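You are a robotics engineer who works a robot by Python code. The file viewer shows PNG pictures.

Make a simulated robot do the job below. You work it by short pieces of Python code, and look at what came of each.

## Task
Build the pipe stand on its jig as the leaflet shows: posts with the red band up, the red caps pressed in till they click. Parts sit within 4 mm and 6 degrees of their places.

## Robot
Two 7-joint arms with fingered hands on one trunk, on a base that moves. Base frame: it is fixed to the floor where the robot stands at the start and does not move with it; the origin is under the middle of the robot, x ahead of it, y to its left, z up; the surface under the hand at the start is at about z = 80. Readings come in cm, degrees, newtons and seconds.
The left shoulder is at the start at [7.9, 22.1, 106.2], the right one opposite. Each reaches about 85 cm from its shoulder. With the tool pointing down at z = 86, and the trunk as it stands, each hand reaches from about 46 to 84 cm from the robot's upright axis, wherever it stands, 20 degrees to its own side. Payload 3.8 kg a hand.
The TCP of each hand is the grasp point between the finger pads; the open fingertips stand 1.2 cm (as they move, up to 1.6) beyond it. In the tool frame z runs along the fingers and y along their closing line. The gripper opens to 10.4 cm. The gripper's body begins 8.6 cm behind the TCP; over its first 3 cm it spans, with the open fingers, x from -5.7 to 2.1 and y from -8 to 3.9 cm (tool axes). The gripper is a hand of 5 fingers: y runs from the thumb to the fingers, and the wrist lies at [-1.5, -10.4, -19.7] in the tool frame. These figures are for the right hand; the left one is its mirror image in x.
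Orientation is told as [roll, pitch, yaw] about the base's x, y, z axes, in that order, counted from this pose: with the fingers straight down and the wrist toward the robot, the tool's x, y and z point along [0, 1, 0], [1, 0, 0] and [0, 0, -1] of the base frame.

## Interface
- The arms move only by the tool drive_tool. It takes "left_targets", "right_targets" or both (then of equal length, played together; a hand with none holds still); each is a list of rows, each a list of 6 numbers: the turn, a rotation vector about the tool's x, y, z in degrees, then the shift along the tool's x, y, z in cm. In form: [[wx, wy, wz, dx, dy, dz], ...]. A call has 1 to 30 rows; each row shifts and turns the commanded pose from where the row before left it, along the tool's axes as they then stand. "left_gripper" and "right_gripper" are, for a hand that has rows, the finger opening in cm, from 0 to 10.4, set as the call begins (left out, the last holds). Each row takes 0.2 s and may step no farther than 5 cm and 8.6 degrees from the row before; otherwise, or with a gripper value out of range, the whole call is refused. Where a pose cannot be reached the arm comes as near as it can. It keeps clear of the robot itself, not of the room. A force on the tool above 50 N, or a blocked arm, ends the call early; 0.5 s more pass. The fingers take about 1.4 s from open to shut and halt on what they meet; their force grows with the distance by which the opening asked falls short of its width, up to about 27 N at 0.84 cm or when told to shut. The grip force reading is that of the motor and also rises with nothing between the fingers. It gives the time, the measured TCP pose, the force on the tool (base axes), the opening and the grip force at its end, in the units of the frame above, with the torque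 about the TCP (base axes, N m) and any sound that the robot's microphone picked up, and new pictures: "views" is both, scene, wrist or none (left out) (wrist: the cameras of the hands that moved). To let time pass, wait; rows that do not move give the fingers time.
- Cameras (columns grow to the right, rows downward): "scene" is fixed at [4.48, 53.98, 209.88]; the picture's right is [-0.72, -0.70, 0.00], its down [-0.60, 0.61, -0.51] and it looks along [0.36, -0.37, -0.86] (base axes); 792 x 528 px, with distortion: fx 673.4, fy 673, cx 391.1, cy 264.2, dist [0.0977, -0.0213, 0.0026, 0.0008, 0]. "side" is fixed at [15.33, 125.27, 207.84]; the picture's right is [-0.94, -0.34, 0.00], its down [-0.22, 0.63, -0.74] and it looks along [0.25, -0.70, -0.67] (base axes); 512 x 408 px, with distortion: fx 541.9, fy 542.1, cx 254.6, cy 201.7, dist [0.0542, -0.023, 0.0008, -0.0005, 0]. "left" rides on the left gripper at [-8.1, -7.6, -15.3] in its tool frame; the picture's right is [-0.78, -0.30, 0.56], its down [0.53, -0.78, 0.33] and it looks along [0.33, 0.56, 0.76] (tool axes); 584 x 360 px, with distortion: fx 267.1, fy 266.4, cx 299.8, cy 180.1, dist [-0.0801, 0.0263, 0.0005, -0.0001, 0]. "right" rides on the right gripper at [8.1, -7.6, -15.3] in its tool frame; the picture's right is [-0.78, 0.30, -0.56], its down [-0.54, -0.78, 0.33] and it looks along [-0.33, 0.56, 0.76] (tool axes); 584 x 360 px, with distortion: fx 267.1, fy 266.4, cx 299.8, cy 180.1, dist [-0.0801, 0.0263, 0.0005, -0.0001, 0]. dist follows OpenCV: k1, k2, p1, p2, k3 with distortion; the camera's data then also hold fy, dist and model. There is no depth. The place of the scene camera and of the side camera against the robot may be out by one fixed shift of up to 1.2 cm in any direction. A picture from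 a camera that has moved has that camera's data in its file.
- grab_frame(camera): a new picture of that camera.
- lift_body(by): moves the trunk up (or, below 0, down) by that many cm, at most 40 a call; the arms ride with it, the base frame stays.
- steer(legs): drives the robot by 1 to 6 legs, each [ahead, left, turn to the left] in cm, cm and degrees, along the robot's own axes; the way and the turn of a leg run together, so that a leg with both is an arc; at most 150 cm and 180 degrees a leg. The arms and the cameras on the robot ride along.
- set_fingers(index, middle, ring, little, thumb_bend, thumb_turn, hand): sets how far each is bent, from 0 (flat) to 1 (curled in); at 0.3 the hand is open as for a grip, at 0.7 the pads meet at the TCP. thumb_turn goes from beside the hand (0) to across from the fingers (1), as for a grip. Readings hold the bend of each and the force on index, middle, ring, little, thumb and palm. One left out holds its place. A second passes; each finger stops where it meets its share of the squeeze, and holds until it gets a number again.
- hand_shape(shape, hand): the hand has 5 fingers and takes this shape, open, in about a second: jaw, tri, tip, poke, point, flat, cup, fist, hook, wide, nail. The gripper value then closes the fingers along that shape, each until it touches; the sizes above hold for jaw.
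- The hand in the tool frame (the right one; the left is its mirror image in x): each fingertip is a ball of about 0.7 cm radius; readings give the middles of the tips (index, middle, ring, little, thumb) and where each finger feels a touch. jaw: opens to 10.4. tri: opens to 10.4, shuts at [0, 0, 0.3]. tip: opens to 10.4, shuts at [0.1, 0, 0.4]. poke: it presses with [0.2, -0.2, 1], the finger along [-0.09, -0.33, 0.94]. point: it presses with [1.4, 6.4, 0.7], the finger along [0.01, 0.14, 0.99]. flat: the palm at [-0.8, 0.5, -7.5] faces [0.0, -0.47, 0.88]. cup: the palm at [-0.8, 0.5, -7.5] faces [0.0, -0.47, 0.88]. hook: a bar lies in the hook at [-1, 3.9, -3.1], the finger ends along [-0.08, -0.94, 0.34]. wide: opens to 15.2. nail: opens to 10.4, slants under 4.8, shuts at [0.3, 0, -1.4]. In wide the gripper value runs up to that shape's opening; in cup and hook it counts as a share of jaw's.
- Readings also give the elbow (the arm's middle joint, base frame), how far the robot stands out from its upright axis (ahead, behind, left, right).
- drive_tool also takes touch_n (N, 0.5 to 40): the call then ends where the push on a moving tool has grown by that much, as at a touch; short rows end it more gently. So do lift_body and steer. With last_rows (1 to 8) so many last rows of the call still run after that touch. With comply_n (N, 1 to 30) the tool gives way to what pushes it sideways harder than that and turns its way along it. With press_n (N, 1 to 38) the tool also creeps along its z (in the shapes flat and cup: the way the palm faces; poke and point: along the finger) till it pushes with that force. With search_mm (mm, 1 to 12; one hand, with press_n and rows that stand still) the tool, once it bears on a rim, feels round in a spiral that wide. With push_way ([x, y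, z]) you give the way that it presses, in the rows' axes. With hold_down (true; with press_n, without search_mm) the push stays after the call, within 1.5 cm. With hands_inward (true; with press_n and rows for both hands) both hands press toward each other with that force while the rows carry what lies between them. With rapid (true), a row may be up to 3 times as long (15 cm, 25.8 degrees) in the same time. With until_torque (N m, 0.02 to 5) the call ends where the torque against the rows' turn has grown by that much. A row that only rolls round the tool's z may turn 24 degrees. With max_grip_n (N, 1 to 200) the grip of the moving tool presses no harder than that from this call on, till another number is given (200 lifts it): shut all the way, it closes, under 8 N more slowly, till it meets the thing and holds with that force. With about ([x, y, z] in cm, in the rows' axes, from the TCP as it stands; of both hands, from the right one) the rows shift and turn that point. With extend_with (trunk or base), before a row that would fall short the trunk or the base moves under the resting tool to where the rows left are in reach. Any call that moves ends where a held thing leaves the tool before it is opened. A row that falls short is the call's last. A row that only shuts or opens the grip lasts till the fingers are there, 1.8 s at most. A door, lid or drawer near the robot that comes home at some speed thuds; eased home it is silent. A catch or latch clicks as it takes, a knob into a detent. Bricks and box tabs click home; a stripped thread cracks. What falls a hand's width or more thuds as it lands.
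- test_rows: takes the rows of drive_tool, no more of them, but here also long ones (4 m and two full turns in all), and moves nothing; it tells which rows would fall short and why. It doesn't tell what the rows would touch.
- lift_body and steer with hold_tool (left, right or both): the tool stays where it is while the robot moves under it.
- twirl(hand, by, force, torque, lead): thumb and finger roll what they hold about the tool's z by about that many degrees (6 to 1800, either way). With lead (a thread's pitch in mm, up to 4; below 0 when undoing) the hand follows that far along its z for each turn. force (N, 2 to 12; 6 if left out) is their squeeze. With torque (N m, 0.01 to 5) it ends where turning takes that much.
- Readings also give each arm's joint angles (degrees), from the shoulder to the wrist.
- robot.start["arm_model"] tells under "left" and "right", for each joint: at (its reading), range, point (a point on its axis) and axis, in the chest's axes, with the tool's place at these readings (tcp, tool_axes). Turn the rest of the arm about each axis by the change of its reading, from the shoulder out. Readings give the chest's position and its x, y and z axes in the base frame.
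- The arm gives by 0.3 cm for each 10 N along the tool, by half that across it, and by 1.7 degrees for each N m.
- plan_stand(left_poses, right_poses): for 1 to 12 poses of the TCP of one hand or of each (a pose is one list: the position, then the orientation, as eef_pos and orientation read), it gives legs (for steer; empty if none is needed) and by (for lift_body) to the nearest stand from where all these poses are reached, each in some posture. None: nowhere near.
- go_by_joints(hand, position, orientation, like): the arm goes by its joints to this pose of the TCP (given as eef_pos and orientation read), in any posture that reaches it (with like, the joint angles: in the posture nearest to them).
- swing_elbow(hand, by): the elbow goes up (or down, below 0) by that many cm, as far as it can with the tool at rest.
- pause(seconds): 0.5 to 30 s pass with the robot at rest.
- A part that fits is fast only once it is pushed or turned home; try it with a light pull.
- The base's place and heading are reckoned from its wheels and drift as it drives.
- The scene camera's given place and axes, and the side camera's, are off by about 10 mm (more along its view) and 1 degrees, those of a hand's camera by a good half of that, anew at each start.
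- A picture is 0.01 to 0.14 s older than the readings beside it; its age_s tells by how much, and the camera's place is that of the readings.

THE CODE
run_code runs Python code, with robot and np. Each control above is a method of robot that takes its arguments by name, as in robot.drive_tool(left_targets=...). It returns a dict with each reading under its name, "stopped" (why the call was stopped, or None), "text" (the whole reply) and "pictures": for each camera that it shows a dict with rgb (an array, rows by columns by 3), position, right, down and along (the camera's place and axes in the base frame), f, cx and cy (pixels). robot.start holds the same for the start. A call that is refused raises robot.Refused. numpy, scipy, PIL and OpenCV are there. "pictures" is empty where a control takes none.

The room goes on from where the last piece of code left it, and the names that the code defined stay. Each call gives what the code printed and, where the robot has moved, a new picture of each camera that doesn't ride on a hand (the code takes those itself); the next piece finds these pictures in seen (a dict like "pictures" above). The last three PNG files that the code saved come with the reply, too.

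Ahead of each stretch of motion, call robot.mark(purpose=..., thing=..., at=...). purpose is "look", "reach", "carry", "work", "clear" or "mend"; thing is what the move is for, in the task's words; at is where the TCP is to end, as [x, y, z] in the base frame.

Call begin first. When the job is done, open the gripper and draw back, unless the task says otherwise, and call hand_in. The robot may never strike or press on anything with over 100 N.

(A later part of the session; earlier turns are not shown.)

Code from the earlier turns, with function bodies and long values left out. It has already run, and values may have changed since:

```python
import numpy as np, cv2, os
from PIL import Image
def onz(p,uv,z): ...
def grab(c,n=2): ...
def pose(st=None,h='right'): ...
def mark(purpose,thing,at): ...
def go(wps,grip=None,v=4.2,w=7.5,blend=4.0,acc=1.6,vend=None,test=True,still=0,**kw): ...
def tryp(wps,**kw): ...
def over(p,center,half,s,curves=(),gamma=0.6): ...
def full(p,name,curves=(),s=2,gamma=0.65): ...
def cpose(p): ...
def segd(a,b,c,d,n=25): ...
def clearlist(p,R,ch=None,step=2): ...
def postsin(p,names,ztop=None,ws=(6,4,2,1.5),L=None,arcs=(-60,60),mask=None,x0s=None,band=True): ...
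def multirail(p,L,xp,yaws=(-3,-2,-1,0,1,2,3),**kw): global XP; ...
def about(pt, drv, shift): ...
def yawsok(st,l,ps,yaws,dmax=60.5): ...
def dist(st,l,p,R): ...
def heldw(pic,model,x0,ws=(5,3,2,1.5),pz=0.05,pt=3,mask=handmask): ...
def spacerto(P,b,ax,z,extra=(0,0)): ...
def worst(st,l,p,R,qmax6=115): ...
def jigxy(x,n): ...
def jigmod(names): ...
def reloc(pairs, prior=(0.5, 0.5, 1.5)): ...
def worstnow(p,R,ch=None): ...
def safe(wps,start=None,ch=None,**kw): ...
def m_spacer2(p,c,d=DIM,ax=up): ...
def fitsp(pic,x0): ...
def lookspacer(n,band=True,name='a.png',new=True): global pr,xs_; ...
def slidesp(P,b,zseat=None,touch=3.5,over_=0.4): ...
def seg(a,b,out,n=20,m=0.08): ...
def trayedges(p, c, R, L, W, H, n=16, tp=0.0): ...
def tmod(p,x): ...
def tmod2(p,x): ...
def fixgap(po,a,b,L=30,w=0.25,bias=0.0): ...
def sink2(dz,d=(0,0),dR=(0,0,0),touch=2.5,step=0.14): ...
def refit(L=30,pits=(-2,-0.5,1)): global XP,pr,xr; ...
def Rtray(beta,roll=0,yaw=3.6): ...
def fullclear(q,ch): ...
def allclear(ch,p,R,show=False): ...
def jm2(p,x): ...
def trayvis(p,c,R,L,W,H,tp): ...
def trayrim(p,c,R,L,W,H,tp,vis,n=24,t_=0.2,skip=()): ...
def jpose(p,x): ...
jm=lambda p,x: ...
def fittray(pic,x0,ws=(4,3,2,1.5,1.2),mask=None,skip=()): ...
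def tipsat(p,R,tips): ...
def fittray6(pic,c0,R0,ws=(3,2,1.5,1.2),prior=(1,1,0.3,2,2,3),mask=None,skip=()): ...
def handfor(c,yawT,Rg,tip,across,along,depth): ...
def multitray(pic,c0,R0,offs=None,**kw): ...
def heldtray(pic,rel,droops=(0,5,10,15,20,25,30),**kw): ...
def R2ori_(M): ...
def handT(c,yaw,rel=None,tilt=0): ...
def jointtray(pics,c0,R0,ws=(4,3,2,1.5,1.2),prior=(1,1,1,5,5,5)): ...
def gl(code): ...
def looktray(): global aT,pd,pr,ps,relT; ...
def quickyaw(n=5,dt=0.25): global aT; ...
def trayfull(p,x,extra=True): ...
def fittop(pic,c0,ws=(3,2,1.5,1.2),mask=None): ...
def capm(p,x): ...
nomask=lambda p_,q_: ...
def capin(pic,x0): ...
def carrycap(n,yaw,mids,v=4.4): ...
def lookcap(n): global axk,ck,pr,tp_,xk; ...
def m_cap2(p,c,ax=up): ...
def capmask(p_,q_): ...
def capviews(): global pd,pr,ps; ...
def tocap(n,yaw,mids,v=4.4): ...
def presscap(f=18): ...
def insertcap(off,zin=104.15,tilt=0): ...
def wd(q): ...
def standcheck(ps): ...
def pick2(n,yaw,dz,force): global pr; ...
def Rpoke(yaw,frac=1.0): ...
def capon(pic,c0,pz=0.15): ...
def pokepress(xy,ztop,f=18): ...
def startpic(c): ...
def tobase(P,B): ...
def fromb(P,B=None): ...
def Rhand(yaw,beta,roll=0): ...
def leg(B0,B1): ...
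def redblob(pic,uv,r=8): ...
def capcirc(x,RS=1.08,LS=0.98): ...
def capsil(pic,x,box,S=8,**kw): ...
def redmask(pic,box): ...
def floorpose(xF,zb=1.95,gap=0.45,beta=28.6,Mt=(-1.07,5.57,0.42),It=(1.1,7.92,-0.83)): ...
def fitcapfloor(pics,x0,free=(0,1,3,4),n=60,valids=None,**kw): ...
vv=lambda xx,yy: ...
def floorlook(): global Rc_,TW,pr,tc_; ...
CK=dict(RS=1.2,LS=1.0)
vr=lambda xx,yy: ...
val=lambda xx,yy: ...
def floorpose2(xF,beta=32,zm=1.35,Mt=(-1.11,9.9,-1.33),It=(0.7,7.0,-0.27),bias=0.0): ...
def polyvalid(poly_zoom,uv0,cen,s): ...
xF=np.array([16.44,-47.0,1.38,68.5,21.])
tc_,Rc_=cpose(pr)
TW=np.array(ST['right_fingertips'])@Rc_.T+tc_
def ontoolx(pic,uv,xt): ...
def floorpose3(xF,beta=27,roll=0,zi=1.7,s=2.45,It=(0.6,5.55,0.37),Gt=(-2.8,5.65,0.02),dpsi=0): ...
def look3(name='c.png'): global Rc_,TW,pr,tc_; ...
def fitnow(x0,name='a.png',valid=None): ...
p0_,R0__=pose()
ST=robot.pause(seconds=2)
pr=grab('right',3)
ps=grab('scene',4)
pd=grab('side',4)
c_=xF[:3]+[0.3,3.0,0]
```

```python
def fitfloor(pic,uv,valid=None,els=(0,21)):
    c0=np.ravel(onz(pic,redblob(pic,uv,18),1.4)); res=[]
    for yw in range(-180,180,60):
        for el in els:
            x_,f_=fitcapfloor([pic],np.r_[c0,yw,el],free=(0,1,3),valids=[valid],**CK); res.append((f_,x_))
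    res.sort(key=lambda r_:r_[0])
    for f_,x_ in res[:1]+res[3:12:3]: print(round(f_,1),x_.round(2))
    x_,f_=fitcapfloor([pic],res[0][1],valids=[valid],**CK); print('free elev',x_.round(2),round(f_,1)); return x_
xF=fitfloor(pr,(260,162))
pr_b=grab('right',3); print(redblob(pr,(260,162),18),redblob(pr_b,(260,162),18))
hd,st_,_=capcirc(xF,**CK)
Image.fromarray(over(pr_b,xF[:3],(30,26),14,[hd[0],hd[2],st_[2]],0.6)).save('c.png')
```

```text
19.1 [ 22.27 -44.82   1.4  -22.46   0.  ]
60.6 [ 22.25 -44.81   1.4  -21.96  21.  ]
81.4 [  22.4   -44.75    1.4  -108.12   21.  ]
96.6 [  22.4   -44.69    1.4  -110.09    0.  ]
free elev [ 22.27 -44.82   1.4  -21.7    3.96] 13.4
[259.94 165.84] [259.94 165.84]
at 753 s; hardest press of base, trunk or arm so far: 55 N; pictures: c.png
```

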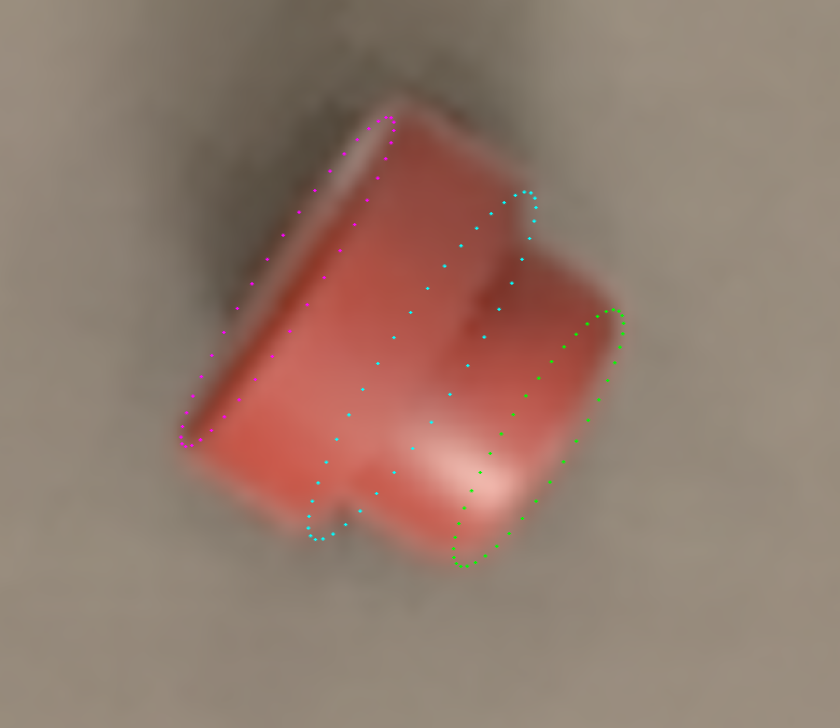

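```python
ST=robot.set_fingers(index=0.31,middle=0.0,ring=0.31,hand='right'); CMD=None
print(ST['right_bend'],ST['right_fingertips'])
xF[4]=2.0
a2=np.array([np.cos(np.radians(xF[3])),np.sin(np.radians(xF[3])),0]); n2=np.array([-a2[1],a2[0],0])
MT=np.array(ST['right_fingertips'][1]); RT_=Rhand(xF[3],31,-4)
def mpose(s,z,n=0.0,c=None): 
    c=xF if c is None else c
    return np.r_[c[:2],z]+a2*s+n2*n-RT_@MT
for s_,z_ in ((3.0,4.8),(3.0,2.5),(-0.3,3.1),(1.4,1.4)):
    print(mpose(s_,z_).round(2),(mpose(s_,z_)+RT_@[-1.5,-10.4,-19.7]).round(1))
t=tryp([(mpose(3.0,6.5),RT_),(mpose(3.0,2.5),RT_),(mpose(-0.3,3.1),RT_),(mpose(1.4,3.5),RT_),(mpose(1.4,1.1),RT_)])
```

```text
[0.32, 0.14, 0.31, 0.06, 0.34, 0.45] [[0.64, 5.53, 0.42], [-1.1, 8.1, 0.32], [-2.68, 5.95, 0.16], [-5.4, 7.28, -3.17], [7.66, -5.42, -2.52]]
[ 19.19 -42.44   9.31] [ 19.2 -45.5  31.4]
[ 19.19 -42.44   7.01] [ 19.2 -45.5  29.1]
[ 16.13 -41.22   7.61] [ 16.1 -44.3  29.7]
[ 17.71 -41.85   5.91] [ 17.7 -44.9  28. ]
17 every row is in reach
at 754 s; hardest press of base, trunk or arm so far: 55 N; pictures: scene, side
```

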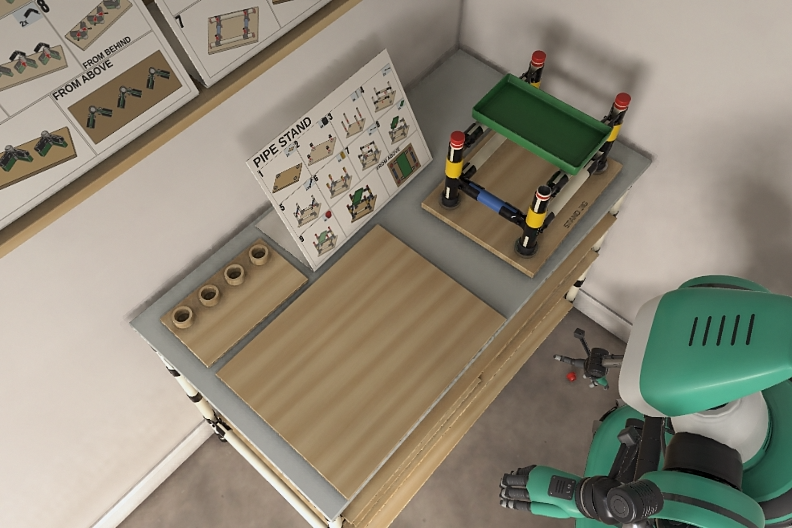

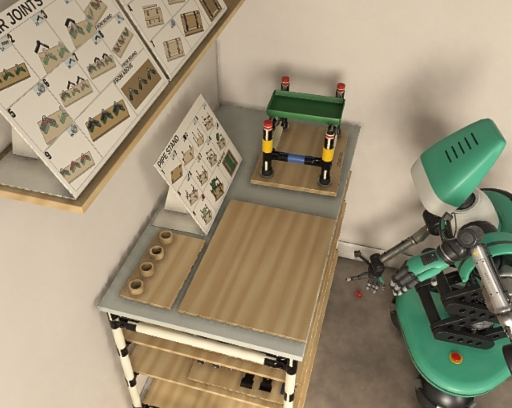

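```python
MT=np.array([-1.09,10.7,-2.0])
p_=mpose(3.0,5.2); print(p_)
mark('mend','red cap',p_)
go([(p_,RT_)],still=1)
print(ST['right_bend'],ST['right_fingertips'])
look3('c.png'); full(pr,'a.png',[capcirc(xF,**CK)[0][0],TW])
```

```text
[ 16.07 -41.03   9.07]
t 757.5 p [ 16.17 -41.05   8.92] ori [  4.    31.   -21.95] F [-0.8, 0.4, -0.2] T [0.01, 0.01, -0.01] w 11.94 g 0.1 ff [0.1, 0.1, 0.0, 0.1, 0.0, 0.1] el [4.39, -50.83, 61.5] q [17.6, 31.2, -38.8, 53.9, 22.7, -22.1, 74.5] |  ['hardest press of base, trunk or arm so far: 55 N', 'stops so far: 2']
   meas-cmd [ 0.1  -0.02 -0.15 -0.    0.   -0.25]
[0.32, 0.0, 0.31, 0.06, 0.34, 0.45] [[0.64, 5.53, 0.42], [-1.02, 10.62, -1.94], [-2.68, 5.95, 0.16], [-5.4, 7.28, -3.17], [7.66, -5.42, -2.52]]
bend [0.32, 0.0, 0.31, 0.06, 0.34, 0.45] ff [0.1, 0.1, 0.0, 0.1, 0.0, 0.1]
index,middle,ring along/side/z [array([-2.49,  1.92,  5.68]), array([3.02, 0.07, 4.98]), array([-2.13, -1.41,  5.49])]
at 758 s; hardest press of base, trunk or arm so far: 55 N; pictures: scene, side, c.png, a.png
```

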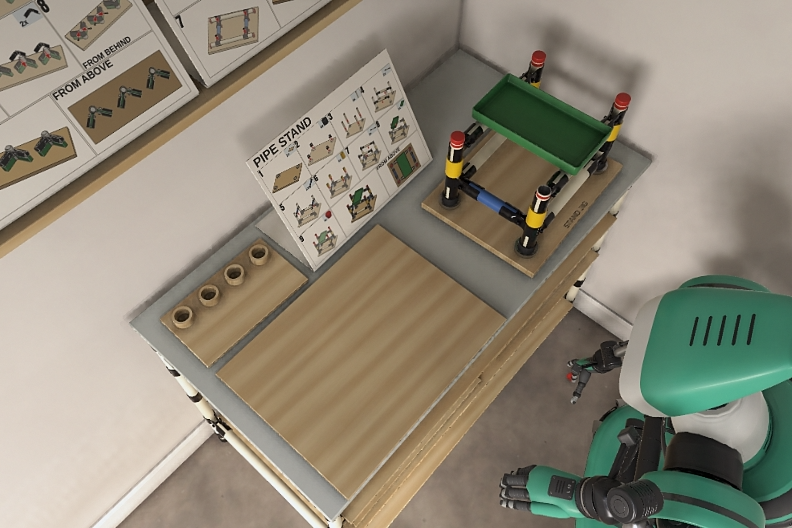

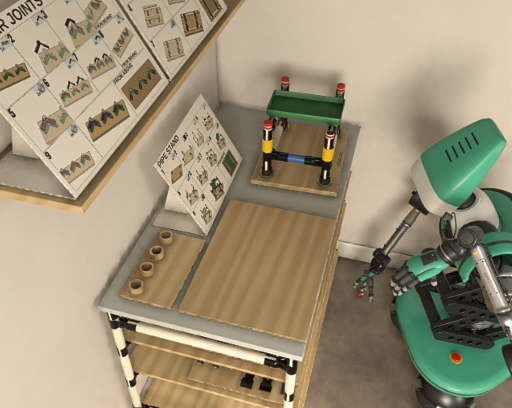

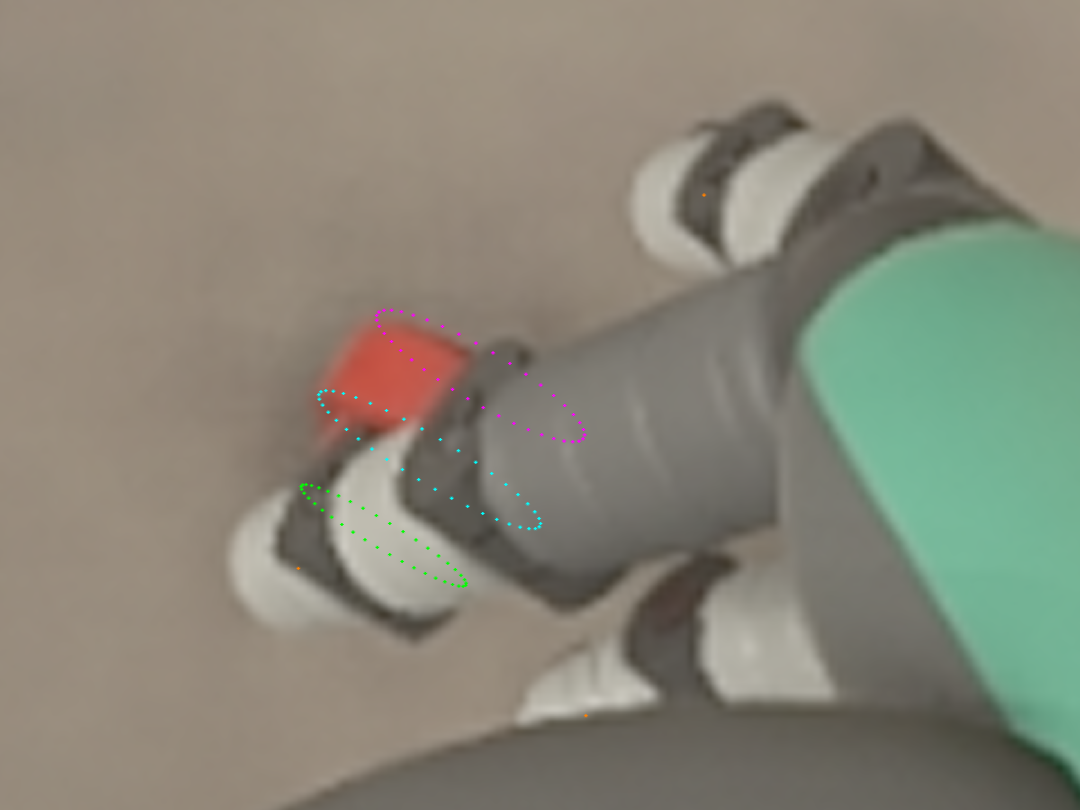

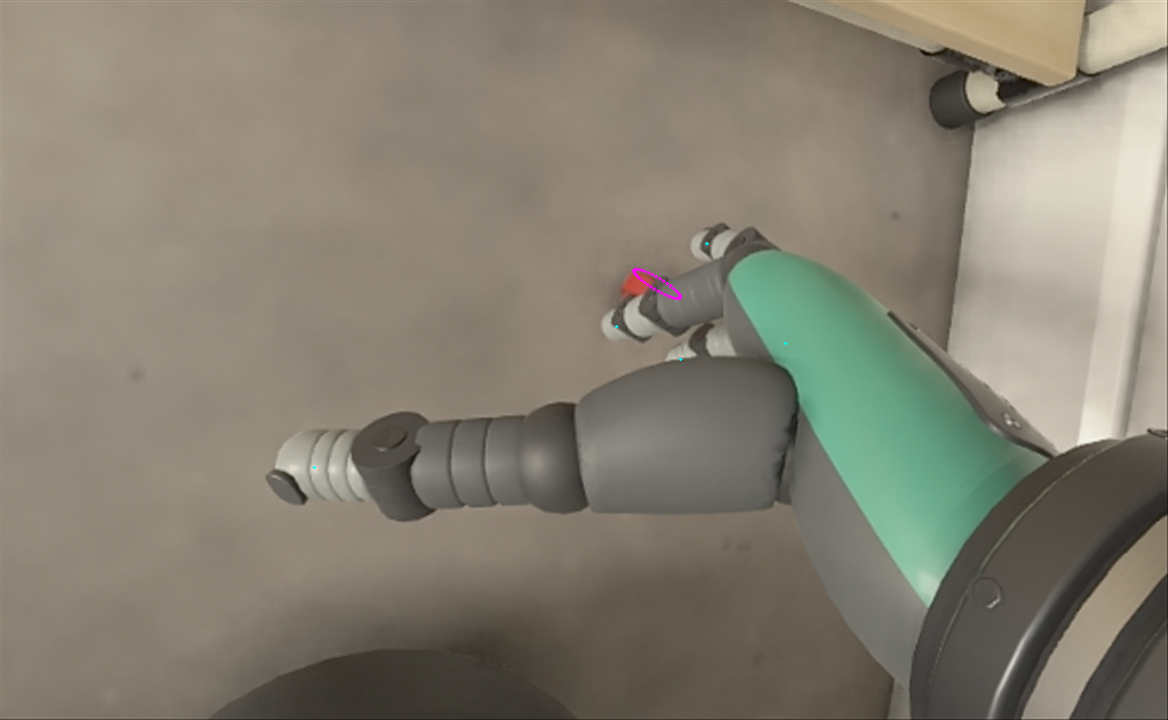

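```python
MT=np.array(ST['right_fingertips'][1])
mark('mend','red cap',mpose(-0.3,3.15))
go([(mpose(2.8,2.55,-0.05),RT_),(mpose(2.1,2.5,-0.05),RT_)],v=0.9,acc=0.5,blend=0.4,vend=0.3,touch_n=4)
go([(mpose(0.9,2.8,-0.05),RT_)],v=0.25,acc=0.25,still=1)
look3('c.png'); ps=grab('scene',4); pd=grab('side',4)
Image.fromarray(np.hstack([over(q_,xF[:3],(22,22),14,[],0.6) for q_ in (ps,pd)])).save('b.png')
```

```text
t 759.3 p [ 15.31 -40.82   6.34] ori [  4.1   31.1  -21.55] F [-0.6, 0.3, -0.2] T [-0.01, -0.01, -0.01] w 11.91 g 0.1 ff [0.0, 0.1, 0.1, 0.0, 0.0, 0.0] el [5.23, -47.25, 60.03] q [23.0, 25.7, -42.3, 40.4, 27.1, -15.6, 69.4] |  ['hardest press of base, trunk or arm so far: 55 N', 'stops so far: 2']
   meas-cmd [ 0.13  0.   -0.18  0.12  0.06 -0.14]
t 760.8 p [ 14.1  -40.27   6.9 ] ori [  4.1   31.1  -21.55] F [0.1, -0.7, 0.1] T [-0.01, 0.0, -0.02] w 11.91 g 0.2 ff [0.1, 0.0, 0.1, 0.0, 0.0, 0.0] el [3.96, -48.28, 60.44] q [19.7, 25.7, -38.9, 44.6, 21.2, -17.3, 72.7] |  ['hardest press of base, trunk or arm so far: 55 N', 'stops so far: 2']
   meas-cmd [ 0.08  0.15  0.05  0.24  0.12 -0.04]
bend [0.32, 0.0, 0.31, 0.06, 0.34, 0.46] ff [0.1, 0.0, 0.1, 0.0, 0.0, 0.0]
index,middle,ring along/side/z [array([-4.63,  1.88,  3.53]), array([0.88, 0.06, 2.82]), array([-4.26, -1.45,  3.33])]
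at 761 s; hardest press of base, trunk or arm so far: 55 N; pictures: scene, side, c.png, b.png
```

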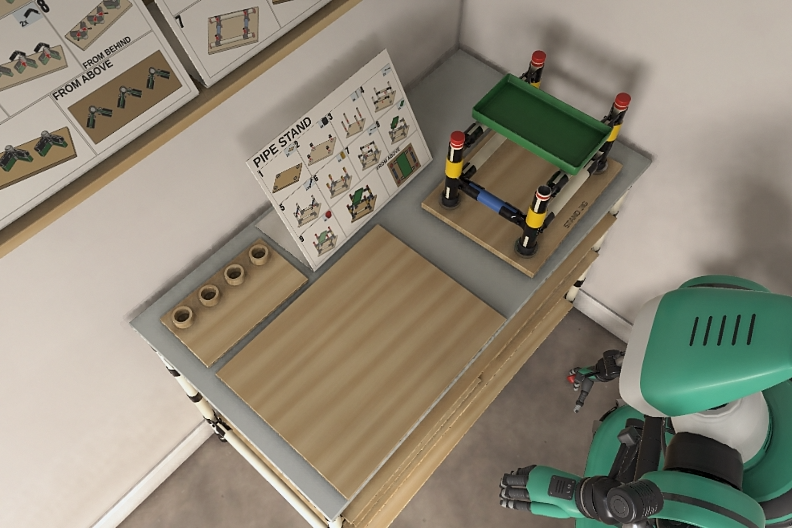

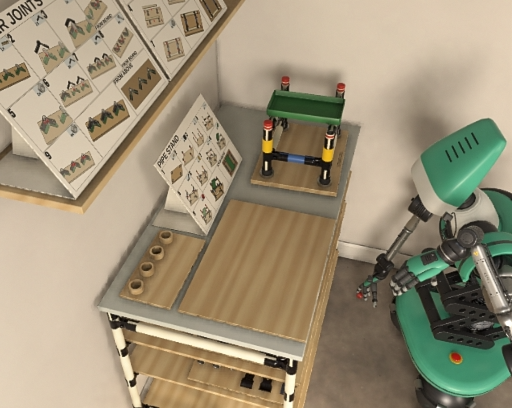

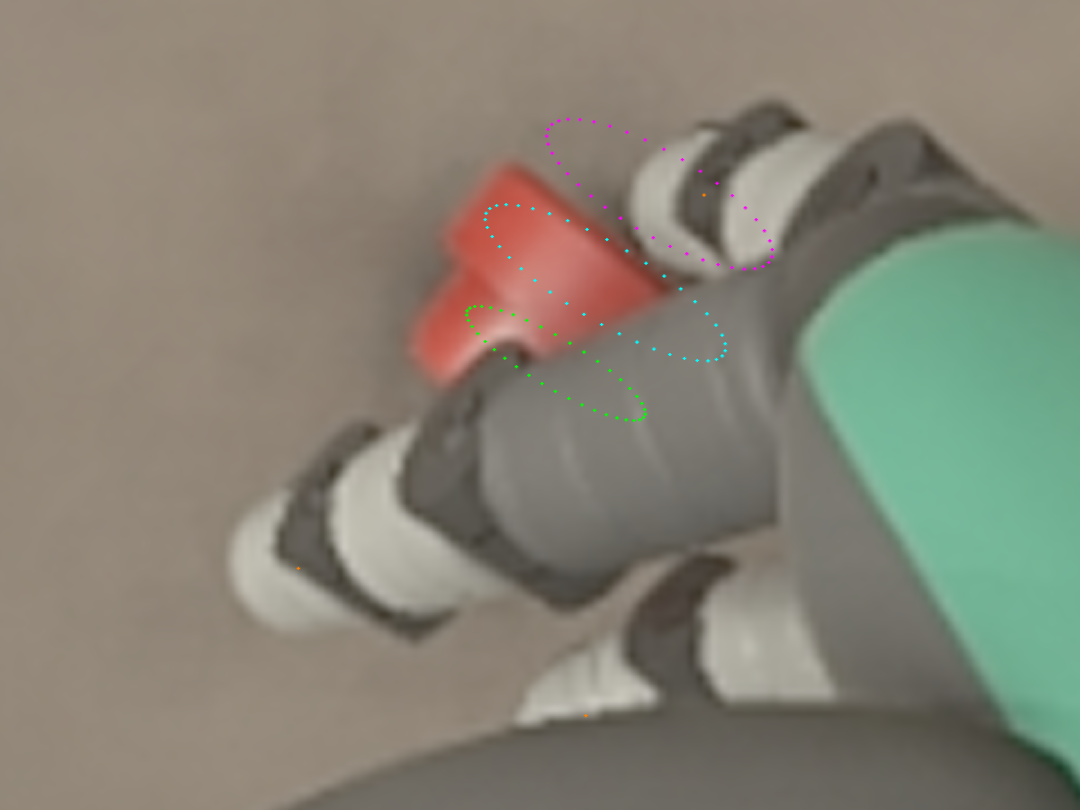

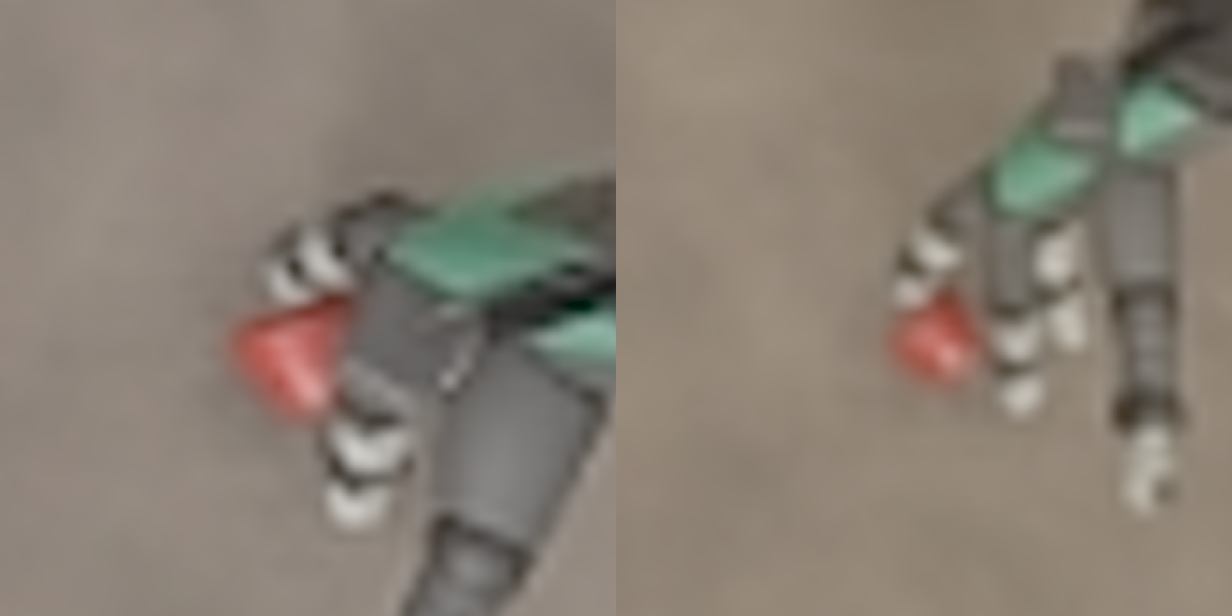

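```python
occ=polyvalid([(430,400),(470,350),(510,335),(540,355),(670,290),(630,240),(625,150),(1100,80),(1100,900),(200,900),(220,520)],np.array([335,145.]),np.array([540,405]),9)
x0_=np.r_[xF[:3]-0.6*a2,xF[3]-5,20]
xH,f_=fitcapfloor([pr],x0_,valids=[occ],**CK); print(xH.round(2),f_,'along/side',(xH[:3]-xF[:3])@a2,(xH[:3]-xF[:3])@n2)
aH=np.array([np.cos(np.radians(xH[3])),np.sin(np.radians(xH[3])),0]); nH=np.array([-aH[1],aH[0],0]); print('middle rel',(TW[1]-xH[:3])@aH,(TW[1]-xH[:3])@nH,TW[1][2])
hd,st_,_=capcirc(xH,**CK)
Image.fromarray(over(pr,xH[:3],(30,26),14,[hd[0],hd[2],st_[2],TW[:3]],0.6)).save('c.png')
```

```text
[ 21.65 -44.23   1.4  -23.41  11.9 ] 4.365919761353461 along/side -0.7940686812422462 0.3197147750294445
middle rel 1.684282778113908 -0.20690555429173113 2.816991468551923
at 761 s; hardest press of base, trunk or arm so far: 55 N; pictures: c.png
```

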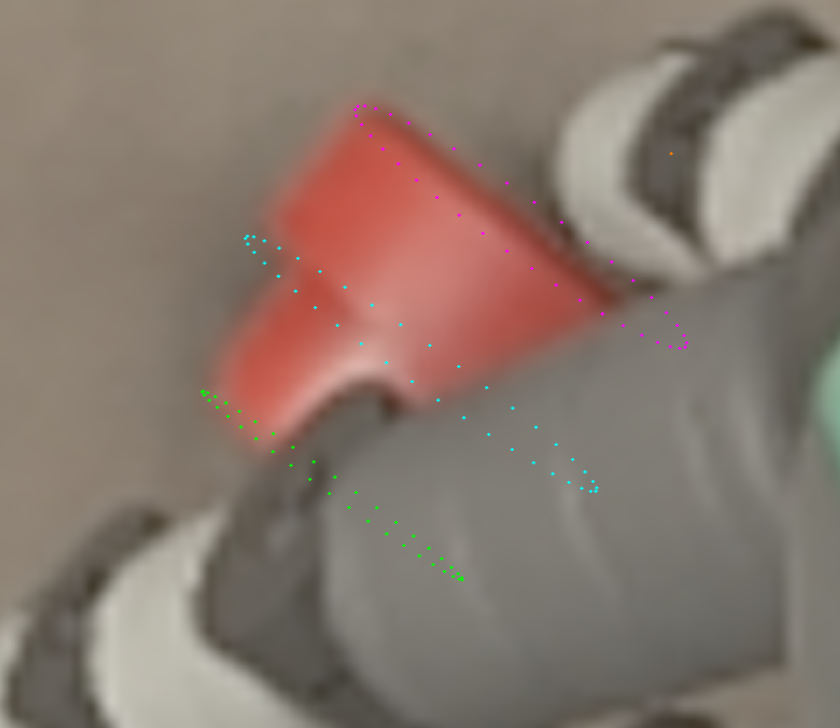

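```python
go([(mpose(-0.75,3.3,0.15),RT_)],v=0.25,acc=0.25,still=2)
look3('c.png'); ps=grab('scene',4); pd=grab('side',4)
Image.fromarray(np.hstack([over(q_,xF[:3],(22,22),14,[],0.6) for q_ in (ps,pd)])).save('b.png')
```

```text
t 762.7 p [ 12.62 -39.76   7.12] ori [  4.1   31.1  -21.65] F [-0.4, 1.0, -0.8] T [0.03, 0.01, 0.0] w 11.91 g 0.0 ff [0.0, 0.1, 0.0, 0.1, 0.0, 0.1] el [3.14, -48.95, 60.16] q [16.8, 25.6, -37.5, 48.6, 14.8, -18.8, 78.0] |  ['hardest press of base, trunk or arm so far: 55 N', 'stops so far: 2']
   meas-cmd [-0.01  0.    0.01  0.35  0.18 -0.04]
bend [0.32, 0.0, 0.31, 0.06, 0.34, 0.46] ff [0.0, 0.1, 0.0, 0.1, 0.0, 0.1]
index,middle,ring along/side/z [array([-6.3 ,  1.88,  3.75]), array([-0.8 , -0.04,  3.16]), array([-5.93, -1.45,  3.56])]
at 763 s; hardest press of base, trunk or arm so far: 55 N; pictures: scene, side, c.png, b.png
```

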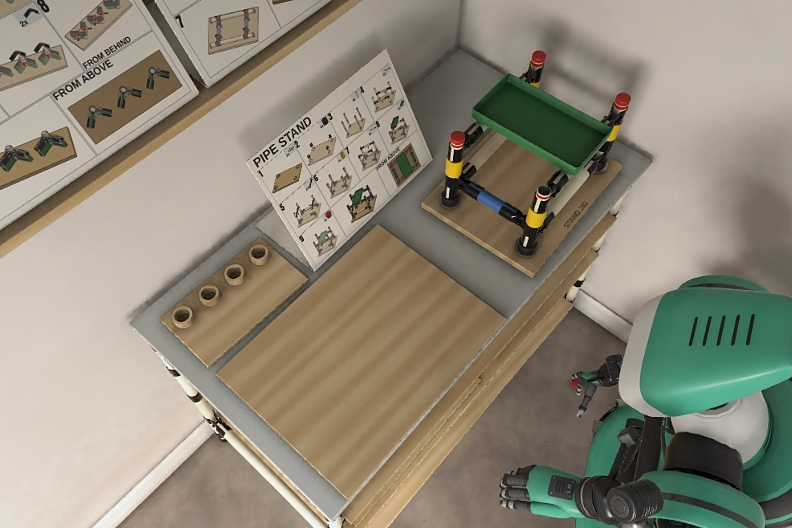

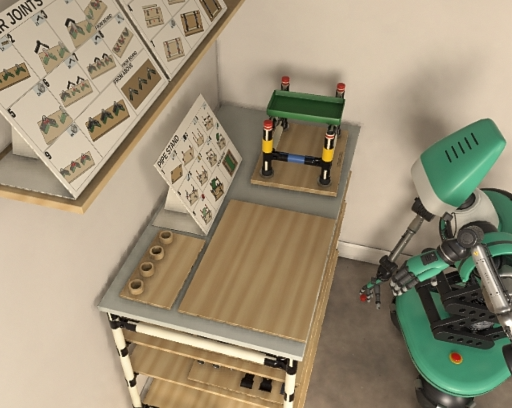

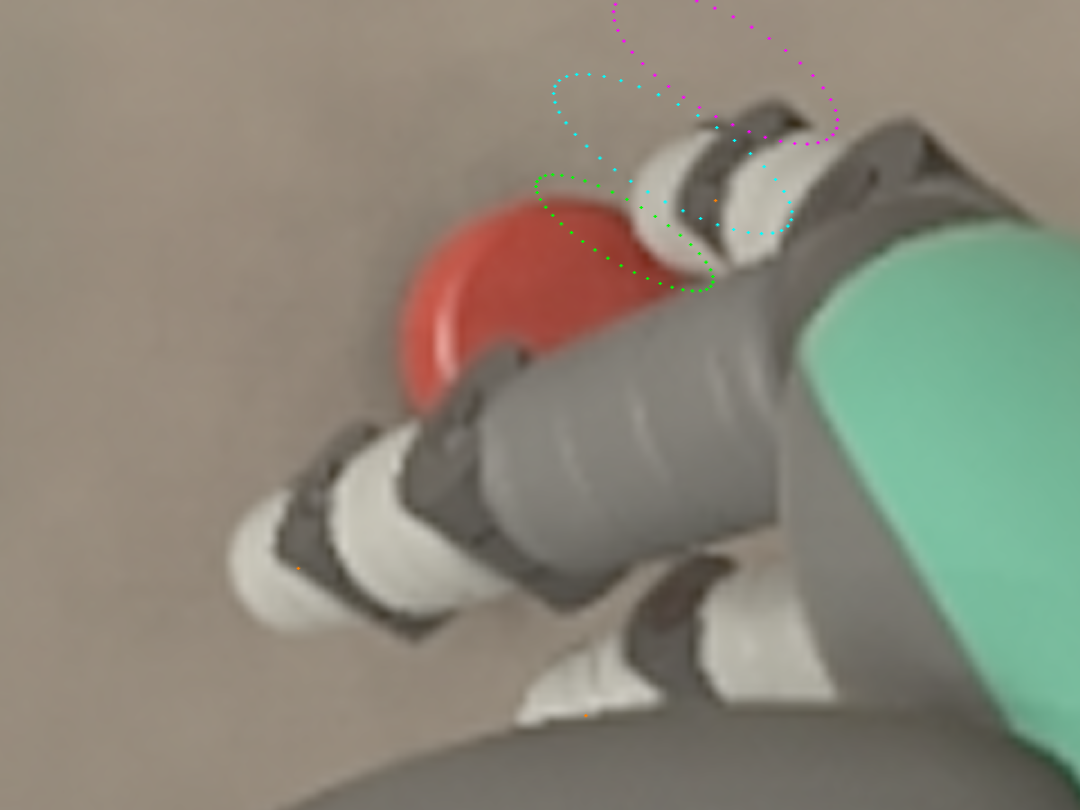

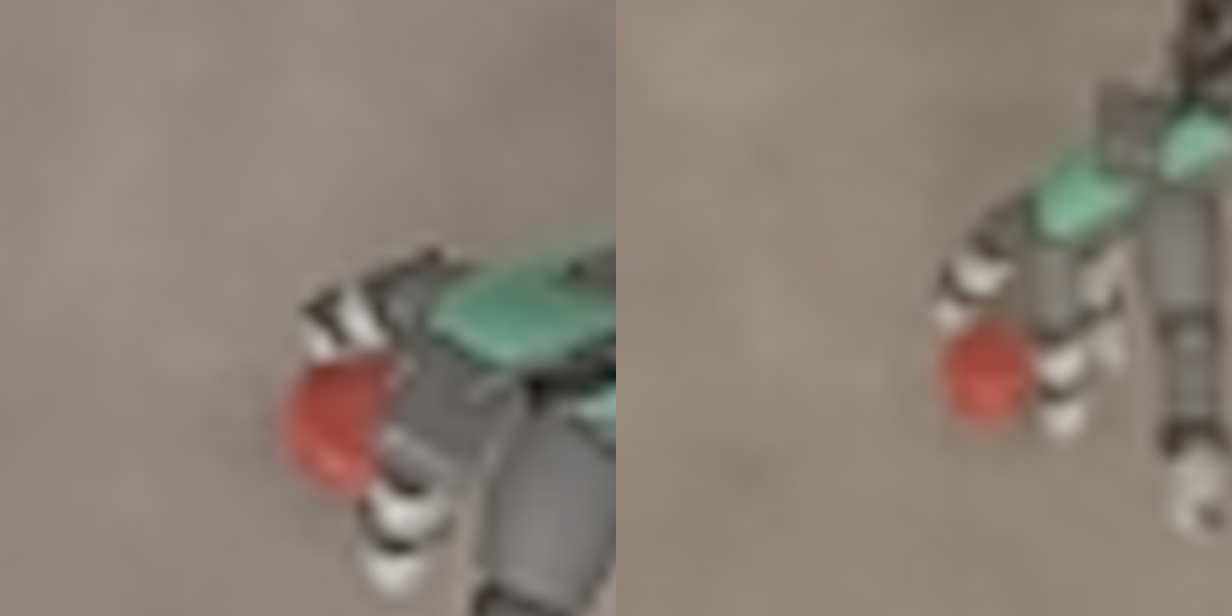

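```python
occ=polyvalid([(405,425),(470,350),(510,335),(540,350),(690,280),(640,255),(622,200),(640,150),(1100,80),(1100,900),(200,900),(220,520)],np.array([335,145.]),np.array([540,405]),9)
x0_=np.r_[(xF[:3]-2.4*a2+0.3*n2)[:2],1.0,xF[3],89.5]
xU,f_=fitcapfloor([pr],x0_,free=(0,1),valids=[occ],**CK); print(xU.round(2),f_,'along/side',(xU[:3]-xF[:3])@a2,(xU[:3]-xF[:3])@n2)
x_,f_=fitcapfloor([pr],xU,free=(0,1,2),valids=[occ],**CK); print(x_.round(2),f_)
hd,st_,_=capcirc(xU,**CK)
Image.fromarray(over(pr,xU[:3],(30,26),14,[hd[0],hd[2],st_[2],TW[:3]],0.6)).save('c.png')
print('tips rel cap',[np.r_[(t_-xU[:3])@a2,(t_-xU[:3])@n2,t_[2]].round(2) for t_ in TW[:3]])
print(pose()[0],tc_)
```

```text
[ 20.05 -43.69   1.   -21.7   89.5 ] 0.7009234273169187 along/side -2.4768267750180666 0.2277037689336783
[ 20.04 -43.66   1.08 -21.7   89.5 ] 0.6915557264516482
tips rel cap [array([-3.82,  1.65,  3.75]), array([ 1.67, -0.27,  3.16]), array([-3.45, -1.68,  3.56])]
[ 12.62 -39.76   7.12] [ 12.64 -39.68   6.93]
at 763 s; hardest press of base, trunk or arm so far: 55 N; pictures: c.png
```

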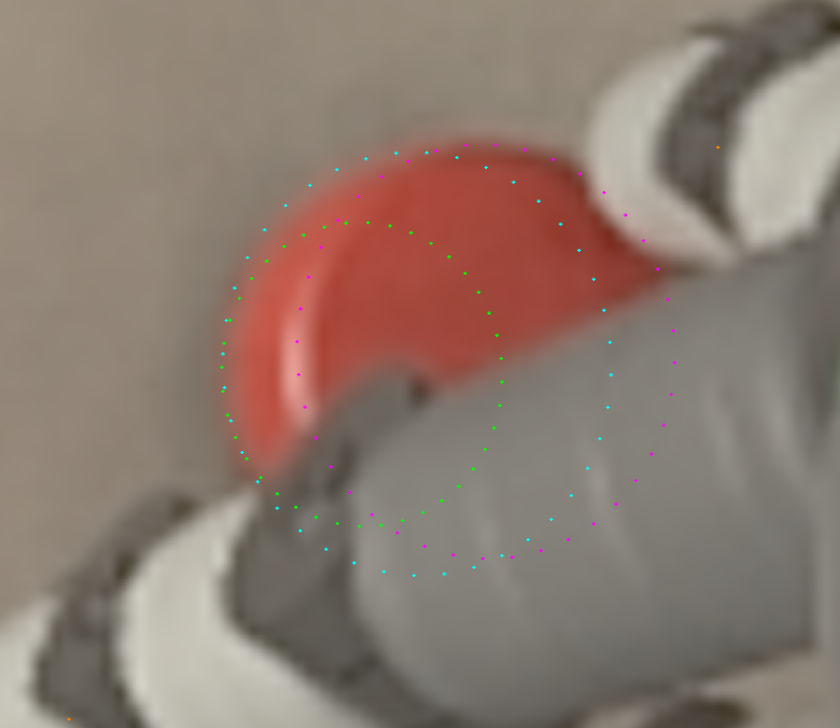

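```python
ST=robot.set_fingers(ring=0.34,hand='right'); CMD=None
FT=np.array(ST['right_fingertips']); print(ST['right_bend'],FT[:3])
RT_=Rhand(xF[3],27,-4.5)
S_=(FT[0]+FT[2])/2
def ipose(s,z,n=0.0): return np.r_[xU[:2],z]+a2*s+n2*n-RT_@S_
p_=ipose(-1.9,1.9); T_=np.vstack([FT[:3],[-1.1,8.9,-0.45]])@RT_.T+p_
print([np.r_[(t_-xU[:3])@a2,(t_-xU[:3])@n2,t_[2]].round(2) for t_ in T_])
t=tryp([(ipose(-2.0,3.9),RT_),(p_,RT_),(ipose(-1.3,1.7),RT_)])
```

```text
[0.32, 0.0, 0.34, 0.06, 0.34, 0.46] [[ 0.64  5.53  0.42]
 [-1.11 10.55 -2.03]
 [-2.67  5.43  0.11]]
[array([-1.87,  1.66,  1.86]), array([ 3.65, -0.27,  1.63]), array([-1.93, -1.66,  1.94]), array([ 1.47, -0.14,  0.98])]
3 every row is in reach
at 764 s; hardest press of base, trunk or arm so far: 55 N; pictures: scene, side
```

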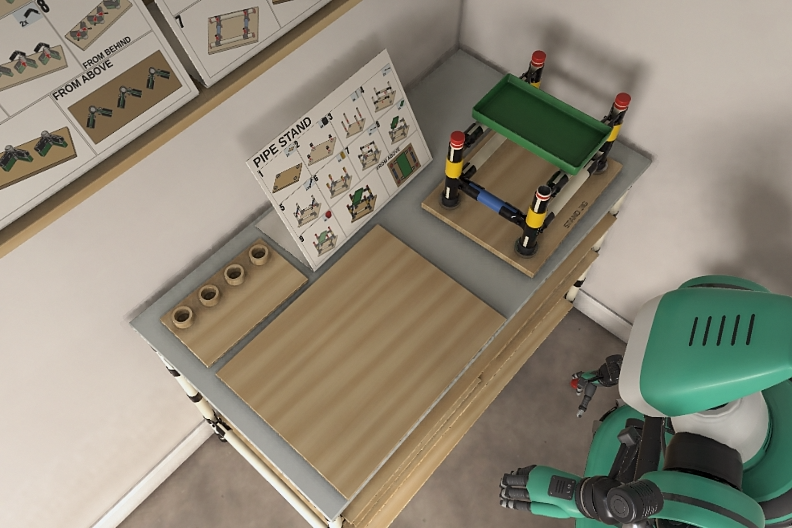

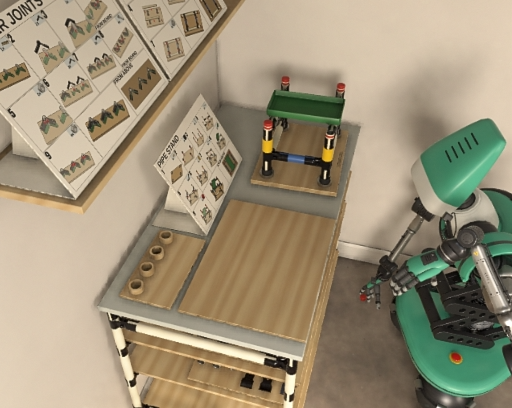

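```python
mark('mend','red cap',ipose(-1.65,1.9))
go([(ipose(-2.5,3.2),RT_),(ipose(-2.15,1.9),RT_),(ipose(-1.7,1.9),RT_)],v=0.7,acc=0.4,blend=0.5,vend=0.2,touch_n=4,max_grip_n=12,still=1)
def look4(name='c.png',xc=None):
    global pr,TW,tc_,Rc_
    xc=xU if xc is None else xc
    pr=grab('right',1); tc_,Rc_=cpose(pr); TW=np.array(ST['right_fingertips'])@Rc_.T+tc_
    print('bend',ST['right_bend'],'ff',ST['right_finger forces'],ST.get('right_touch')); print('tips rel cap',[np.r_[(t_-xc[:3])@a2,(t_-xc[:3])@n2,t_[2]].round(2) for t_ in TW[:3]])
    hd,st,_=capcirc(xc,**CK)
    Image.fromarray(over(pr,(330,155),(48,38),10,[hd[0],hd[2],st[2],TW[:3]],0.6)).save(name)
look4()
```

```text
t 765.5 p [ 14.55 -40.52   4.59] ori [  4.2   27.   -22.05] F [-0.6, -0.3, -0.2] T [0.02, 0.01, -0.03] w 11.91 g 0.0 ff [0.1, 0.0, 0.0, 0.1, 0.0, 0.1] el [4.38, -44.6, 58.72] q [23.8, 18.3, -34.6, 30.8, 6.8, -10.2, 79.6] |  ['hardest press of base, trunk or arm so far: 55 N', 'stops so far: 2']
   meas-cmd [ 0.1  -0.12 -0.1  -0.25  0.11 -0.21]
bend [0.32, 0.0, 0.34, 0.06, 0.34, 0.46] ff [0.1, 0.0, 0.0, 0.1, 0.0, 0.1] None
tips rel cap [array([-1.53,  1.7 ,  1.76]), array([ 3.98, -0.26,  1.54]), array([-1.61, -1.63,  1.87])]
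at 766 s; hardest press of base, trunk or arm so far: 55 N; pictures: scene, side, c.png
```

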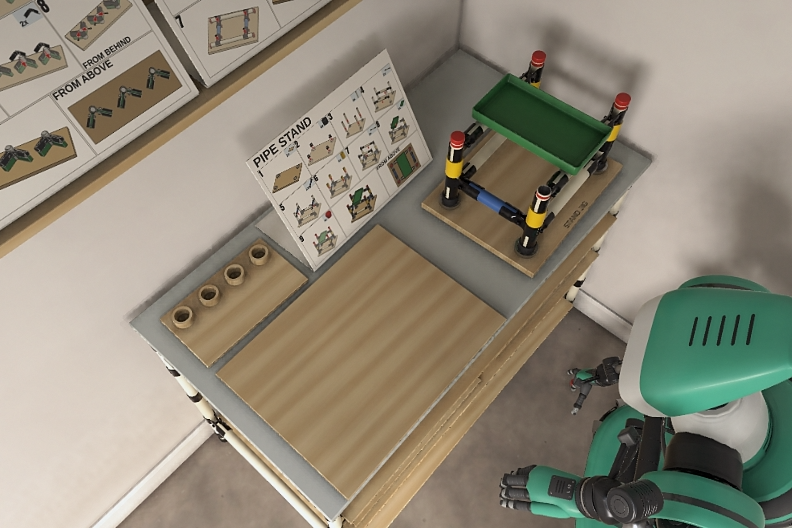

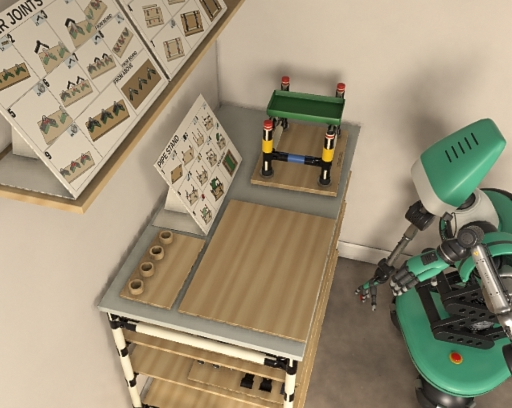

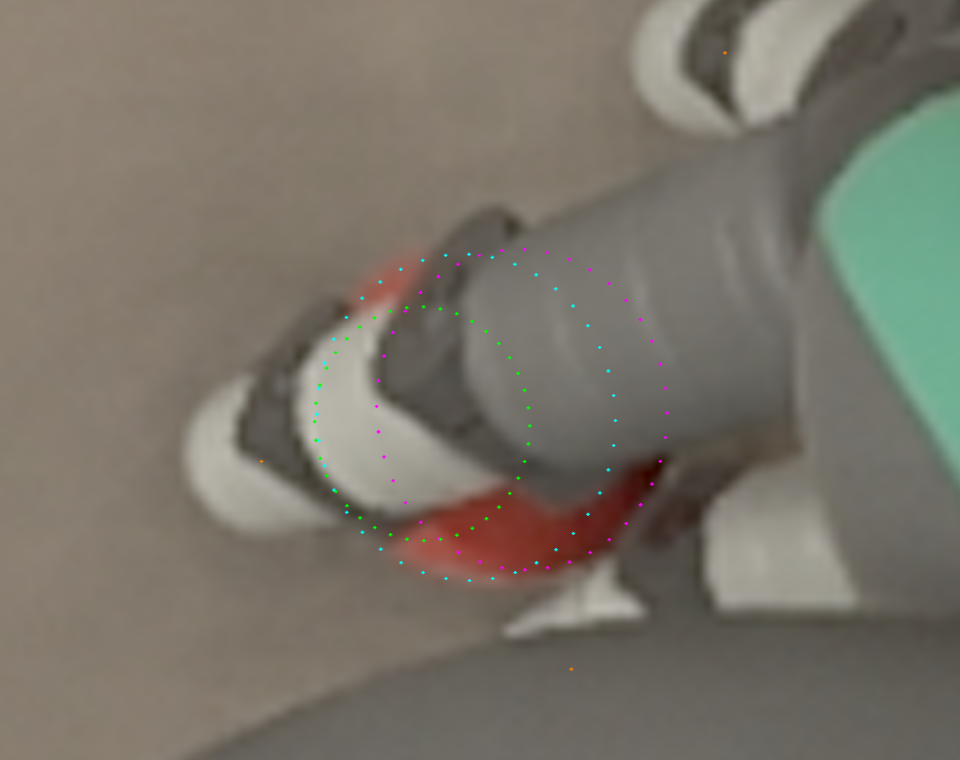

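```python
for m_ in (0.12,0.18,0.24,0.30):
    ST=robot.set_fingers(middle=m_,hand='right'); CMD=None
    print(m_,ST['right_bend'],ST['right_finger forces'],ST['right_fingertips'][:3],ST['right_wrist_force'])
    if ST['right_finger forces'][1]>0.8: break
look4()
```

```text
0.12 [0.32, 0.11, 0.34, 0.06, 0.34, 0.45] [0.5, 1.1, 0.7, 0.0, 0.0, 0.1] [[0.64, 5.53, 0.42], [-1.09, 9.01, -0.72], [-2.84, 5.37, 0.1]] [-0.3, 0.7, -0.2]
bend [0.32, 0.11, 0.34, 0.06, 0.34, 0.45] ff [0.5, 1.1, 0.7, 0.0, 0.0, 0.1] [[0.22, 6.17, -0.12], [-1.13, 8.55, -0.51], [-2.27, 6.01, -0.46], None, None]
tips rel cap [array([-1.52,  1.69,  1.77]), array([ 2.03, -0.14,  1.09]), array([-1.66, -1.8 ,  1.9 ])]
at 768 s; hardest press of base, trunk or arm so far: 55 N; pictures: scene, side, c.png
```

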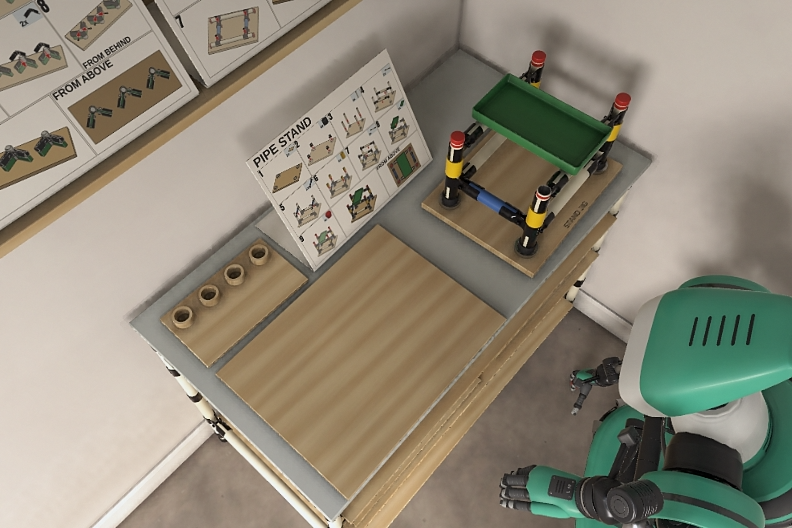

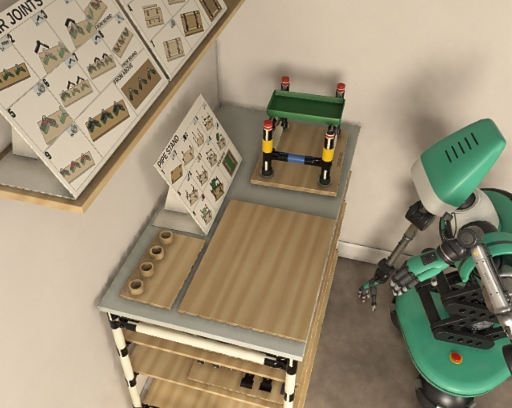

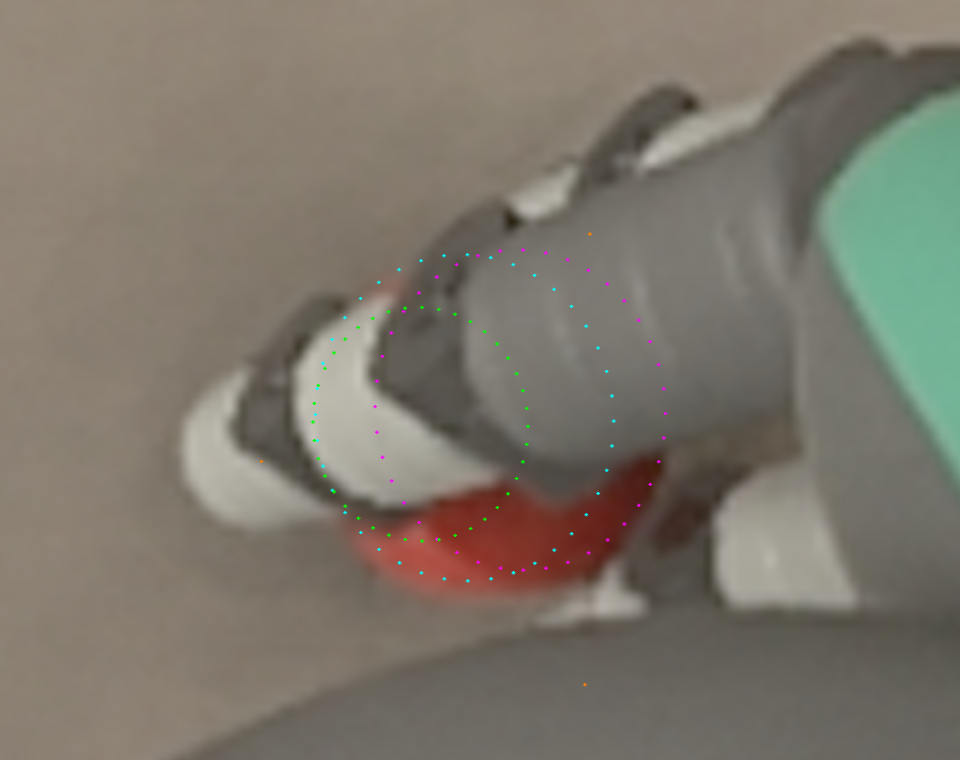

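```python
ST=robot.set_fingers(middle=0.145,hand='right'); CMD=None
print(ST['right_bend'],ST['right_finger forces'],ST['right_fingertips'][:3],ST.get('right_touch'),ST['right_wrist_force'])
p0_,R0__=pose()
mark('mend','red cap',p0_+[0,0,1.5])
go([(p0_+[0,0,1.5],R0__)],v=0.6,acc=0.3,still=2)
print(ST['right_bend'],ST['right_fingertips'][:3],ST.get('right_touch'))
prA=grab('right',1)
ST=robot.pause(seconds=3); print(ST['right_bend'],ST['right_finger forces'],ST['right_fingertips'][:3],ST.get('right_touch'))
prB=grab('right',1)
Image.fromarray(np.hstack([over(q_,(330,160),(36,34),9,[],0.6) for q_ in (prA,prB)])).save('c.png')
```

```text
[0.31, 0.12, 0.35, 0.06, 0.34, 0.45] [5.2, 4.5, 5.4, 0.0, 0.0, 0.1] [[0.73, 5.74, 0.26], [-1.16, 8.85, -0.48], [-2.72, 5.21, 0.16]] [[0.21, 5.99, -0.3], [-1.2, 8.38, -0.44], [-2.31, 5.84, -0.52], None, None] [-0.1, 1.1, 1.5]
t 771.5 p [ 14.67 -40.53   6.1 ] ori [  4.    27.   -22.05] F [0.2, 1.1, -0.5] T [0.0, -0.02, -0.02] w 11.88 g 7.6 ff [5.6, 4.4, 5.6, 0.0, 0.1, 0.0] el [2.78, -46.96, 59.51] q [18.2, 21.8, -32.2, 42.7, 5.3, -15.9, 80.8] |  ['hardest press of base, trunk or arm so far: 55 N', 'stops so far: 2']
   meas-cmd [ 0.1  -0.03  0.01  0.16  0.15 -0.15]
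[0.32, 0.12, 0.35, 0.06, 0.34, 0.45] [[0.7, 5.7, 0.43], [-1.0, 8.89, -0.53], [-2.71, 5.31, 0.13]] [[0.32, 6.19, -0.09], [-1.02, 8.35, -0.47], [-2.26, 5.9, -0.53], None, None]
[0.32, 0.12, 0.34, 0.06, 0.34, 0.45] [3.7, 5.1, 5.1, 0.1, 0.1, 0.0] [[0.72, 5.68, 0.35], [-1.02, 8.95, -0.52], [-2.77, 5.44, -0.02]] [[0.32, 6.35, -0.14], [-0.92, 8.57, -0.37], [-2.3, 6.12, -0.56], None, None]
at 774 s; hardest press of base, trunk or arm so far: 55 N; pictures: scene, side, c.png
```

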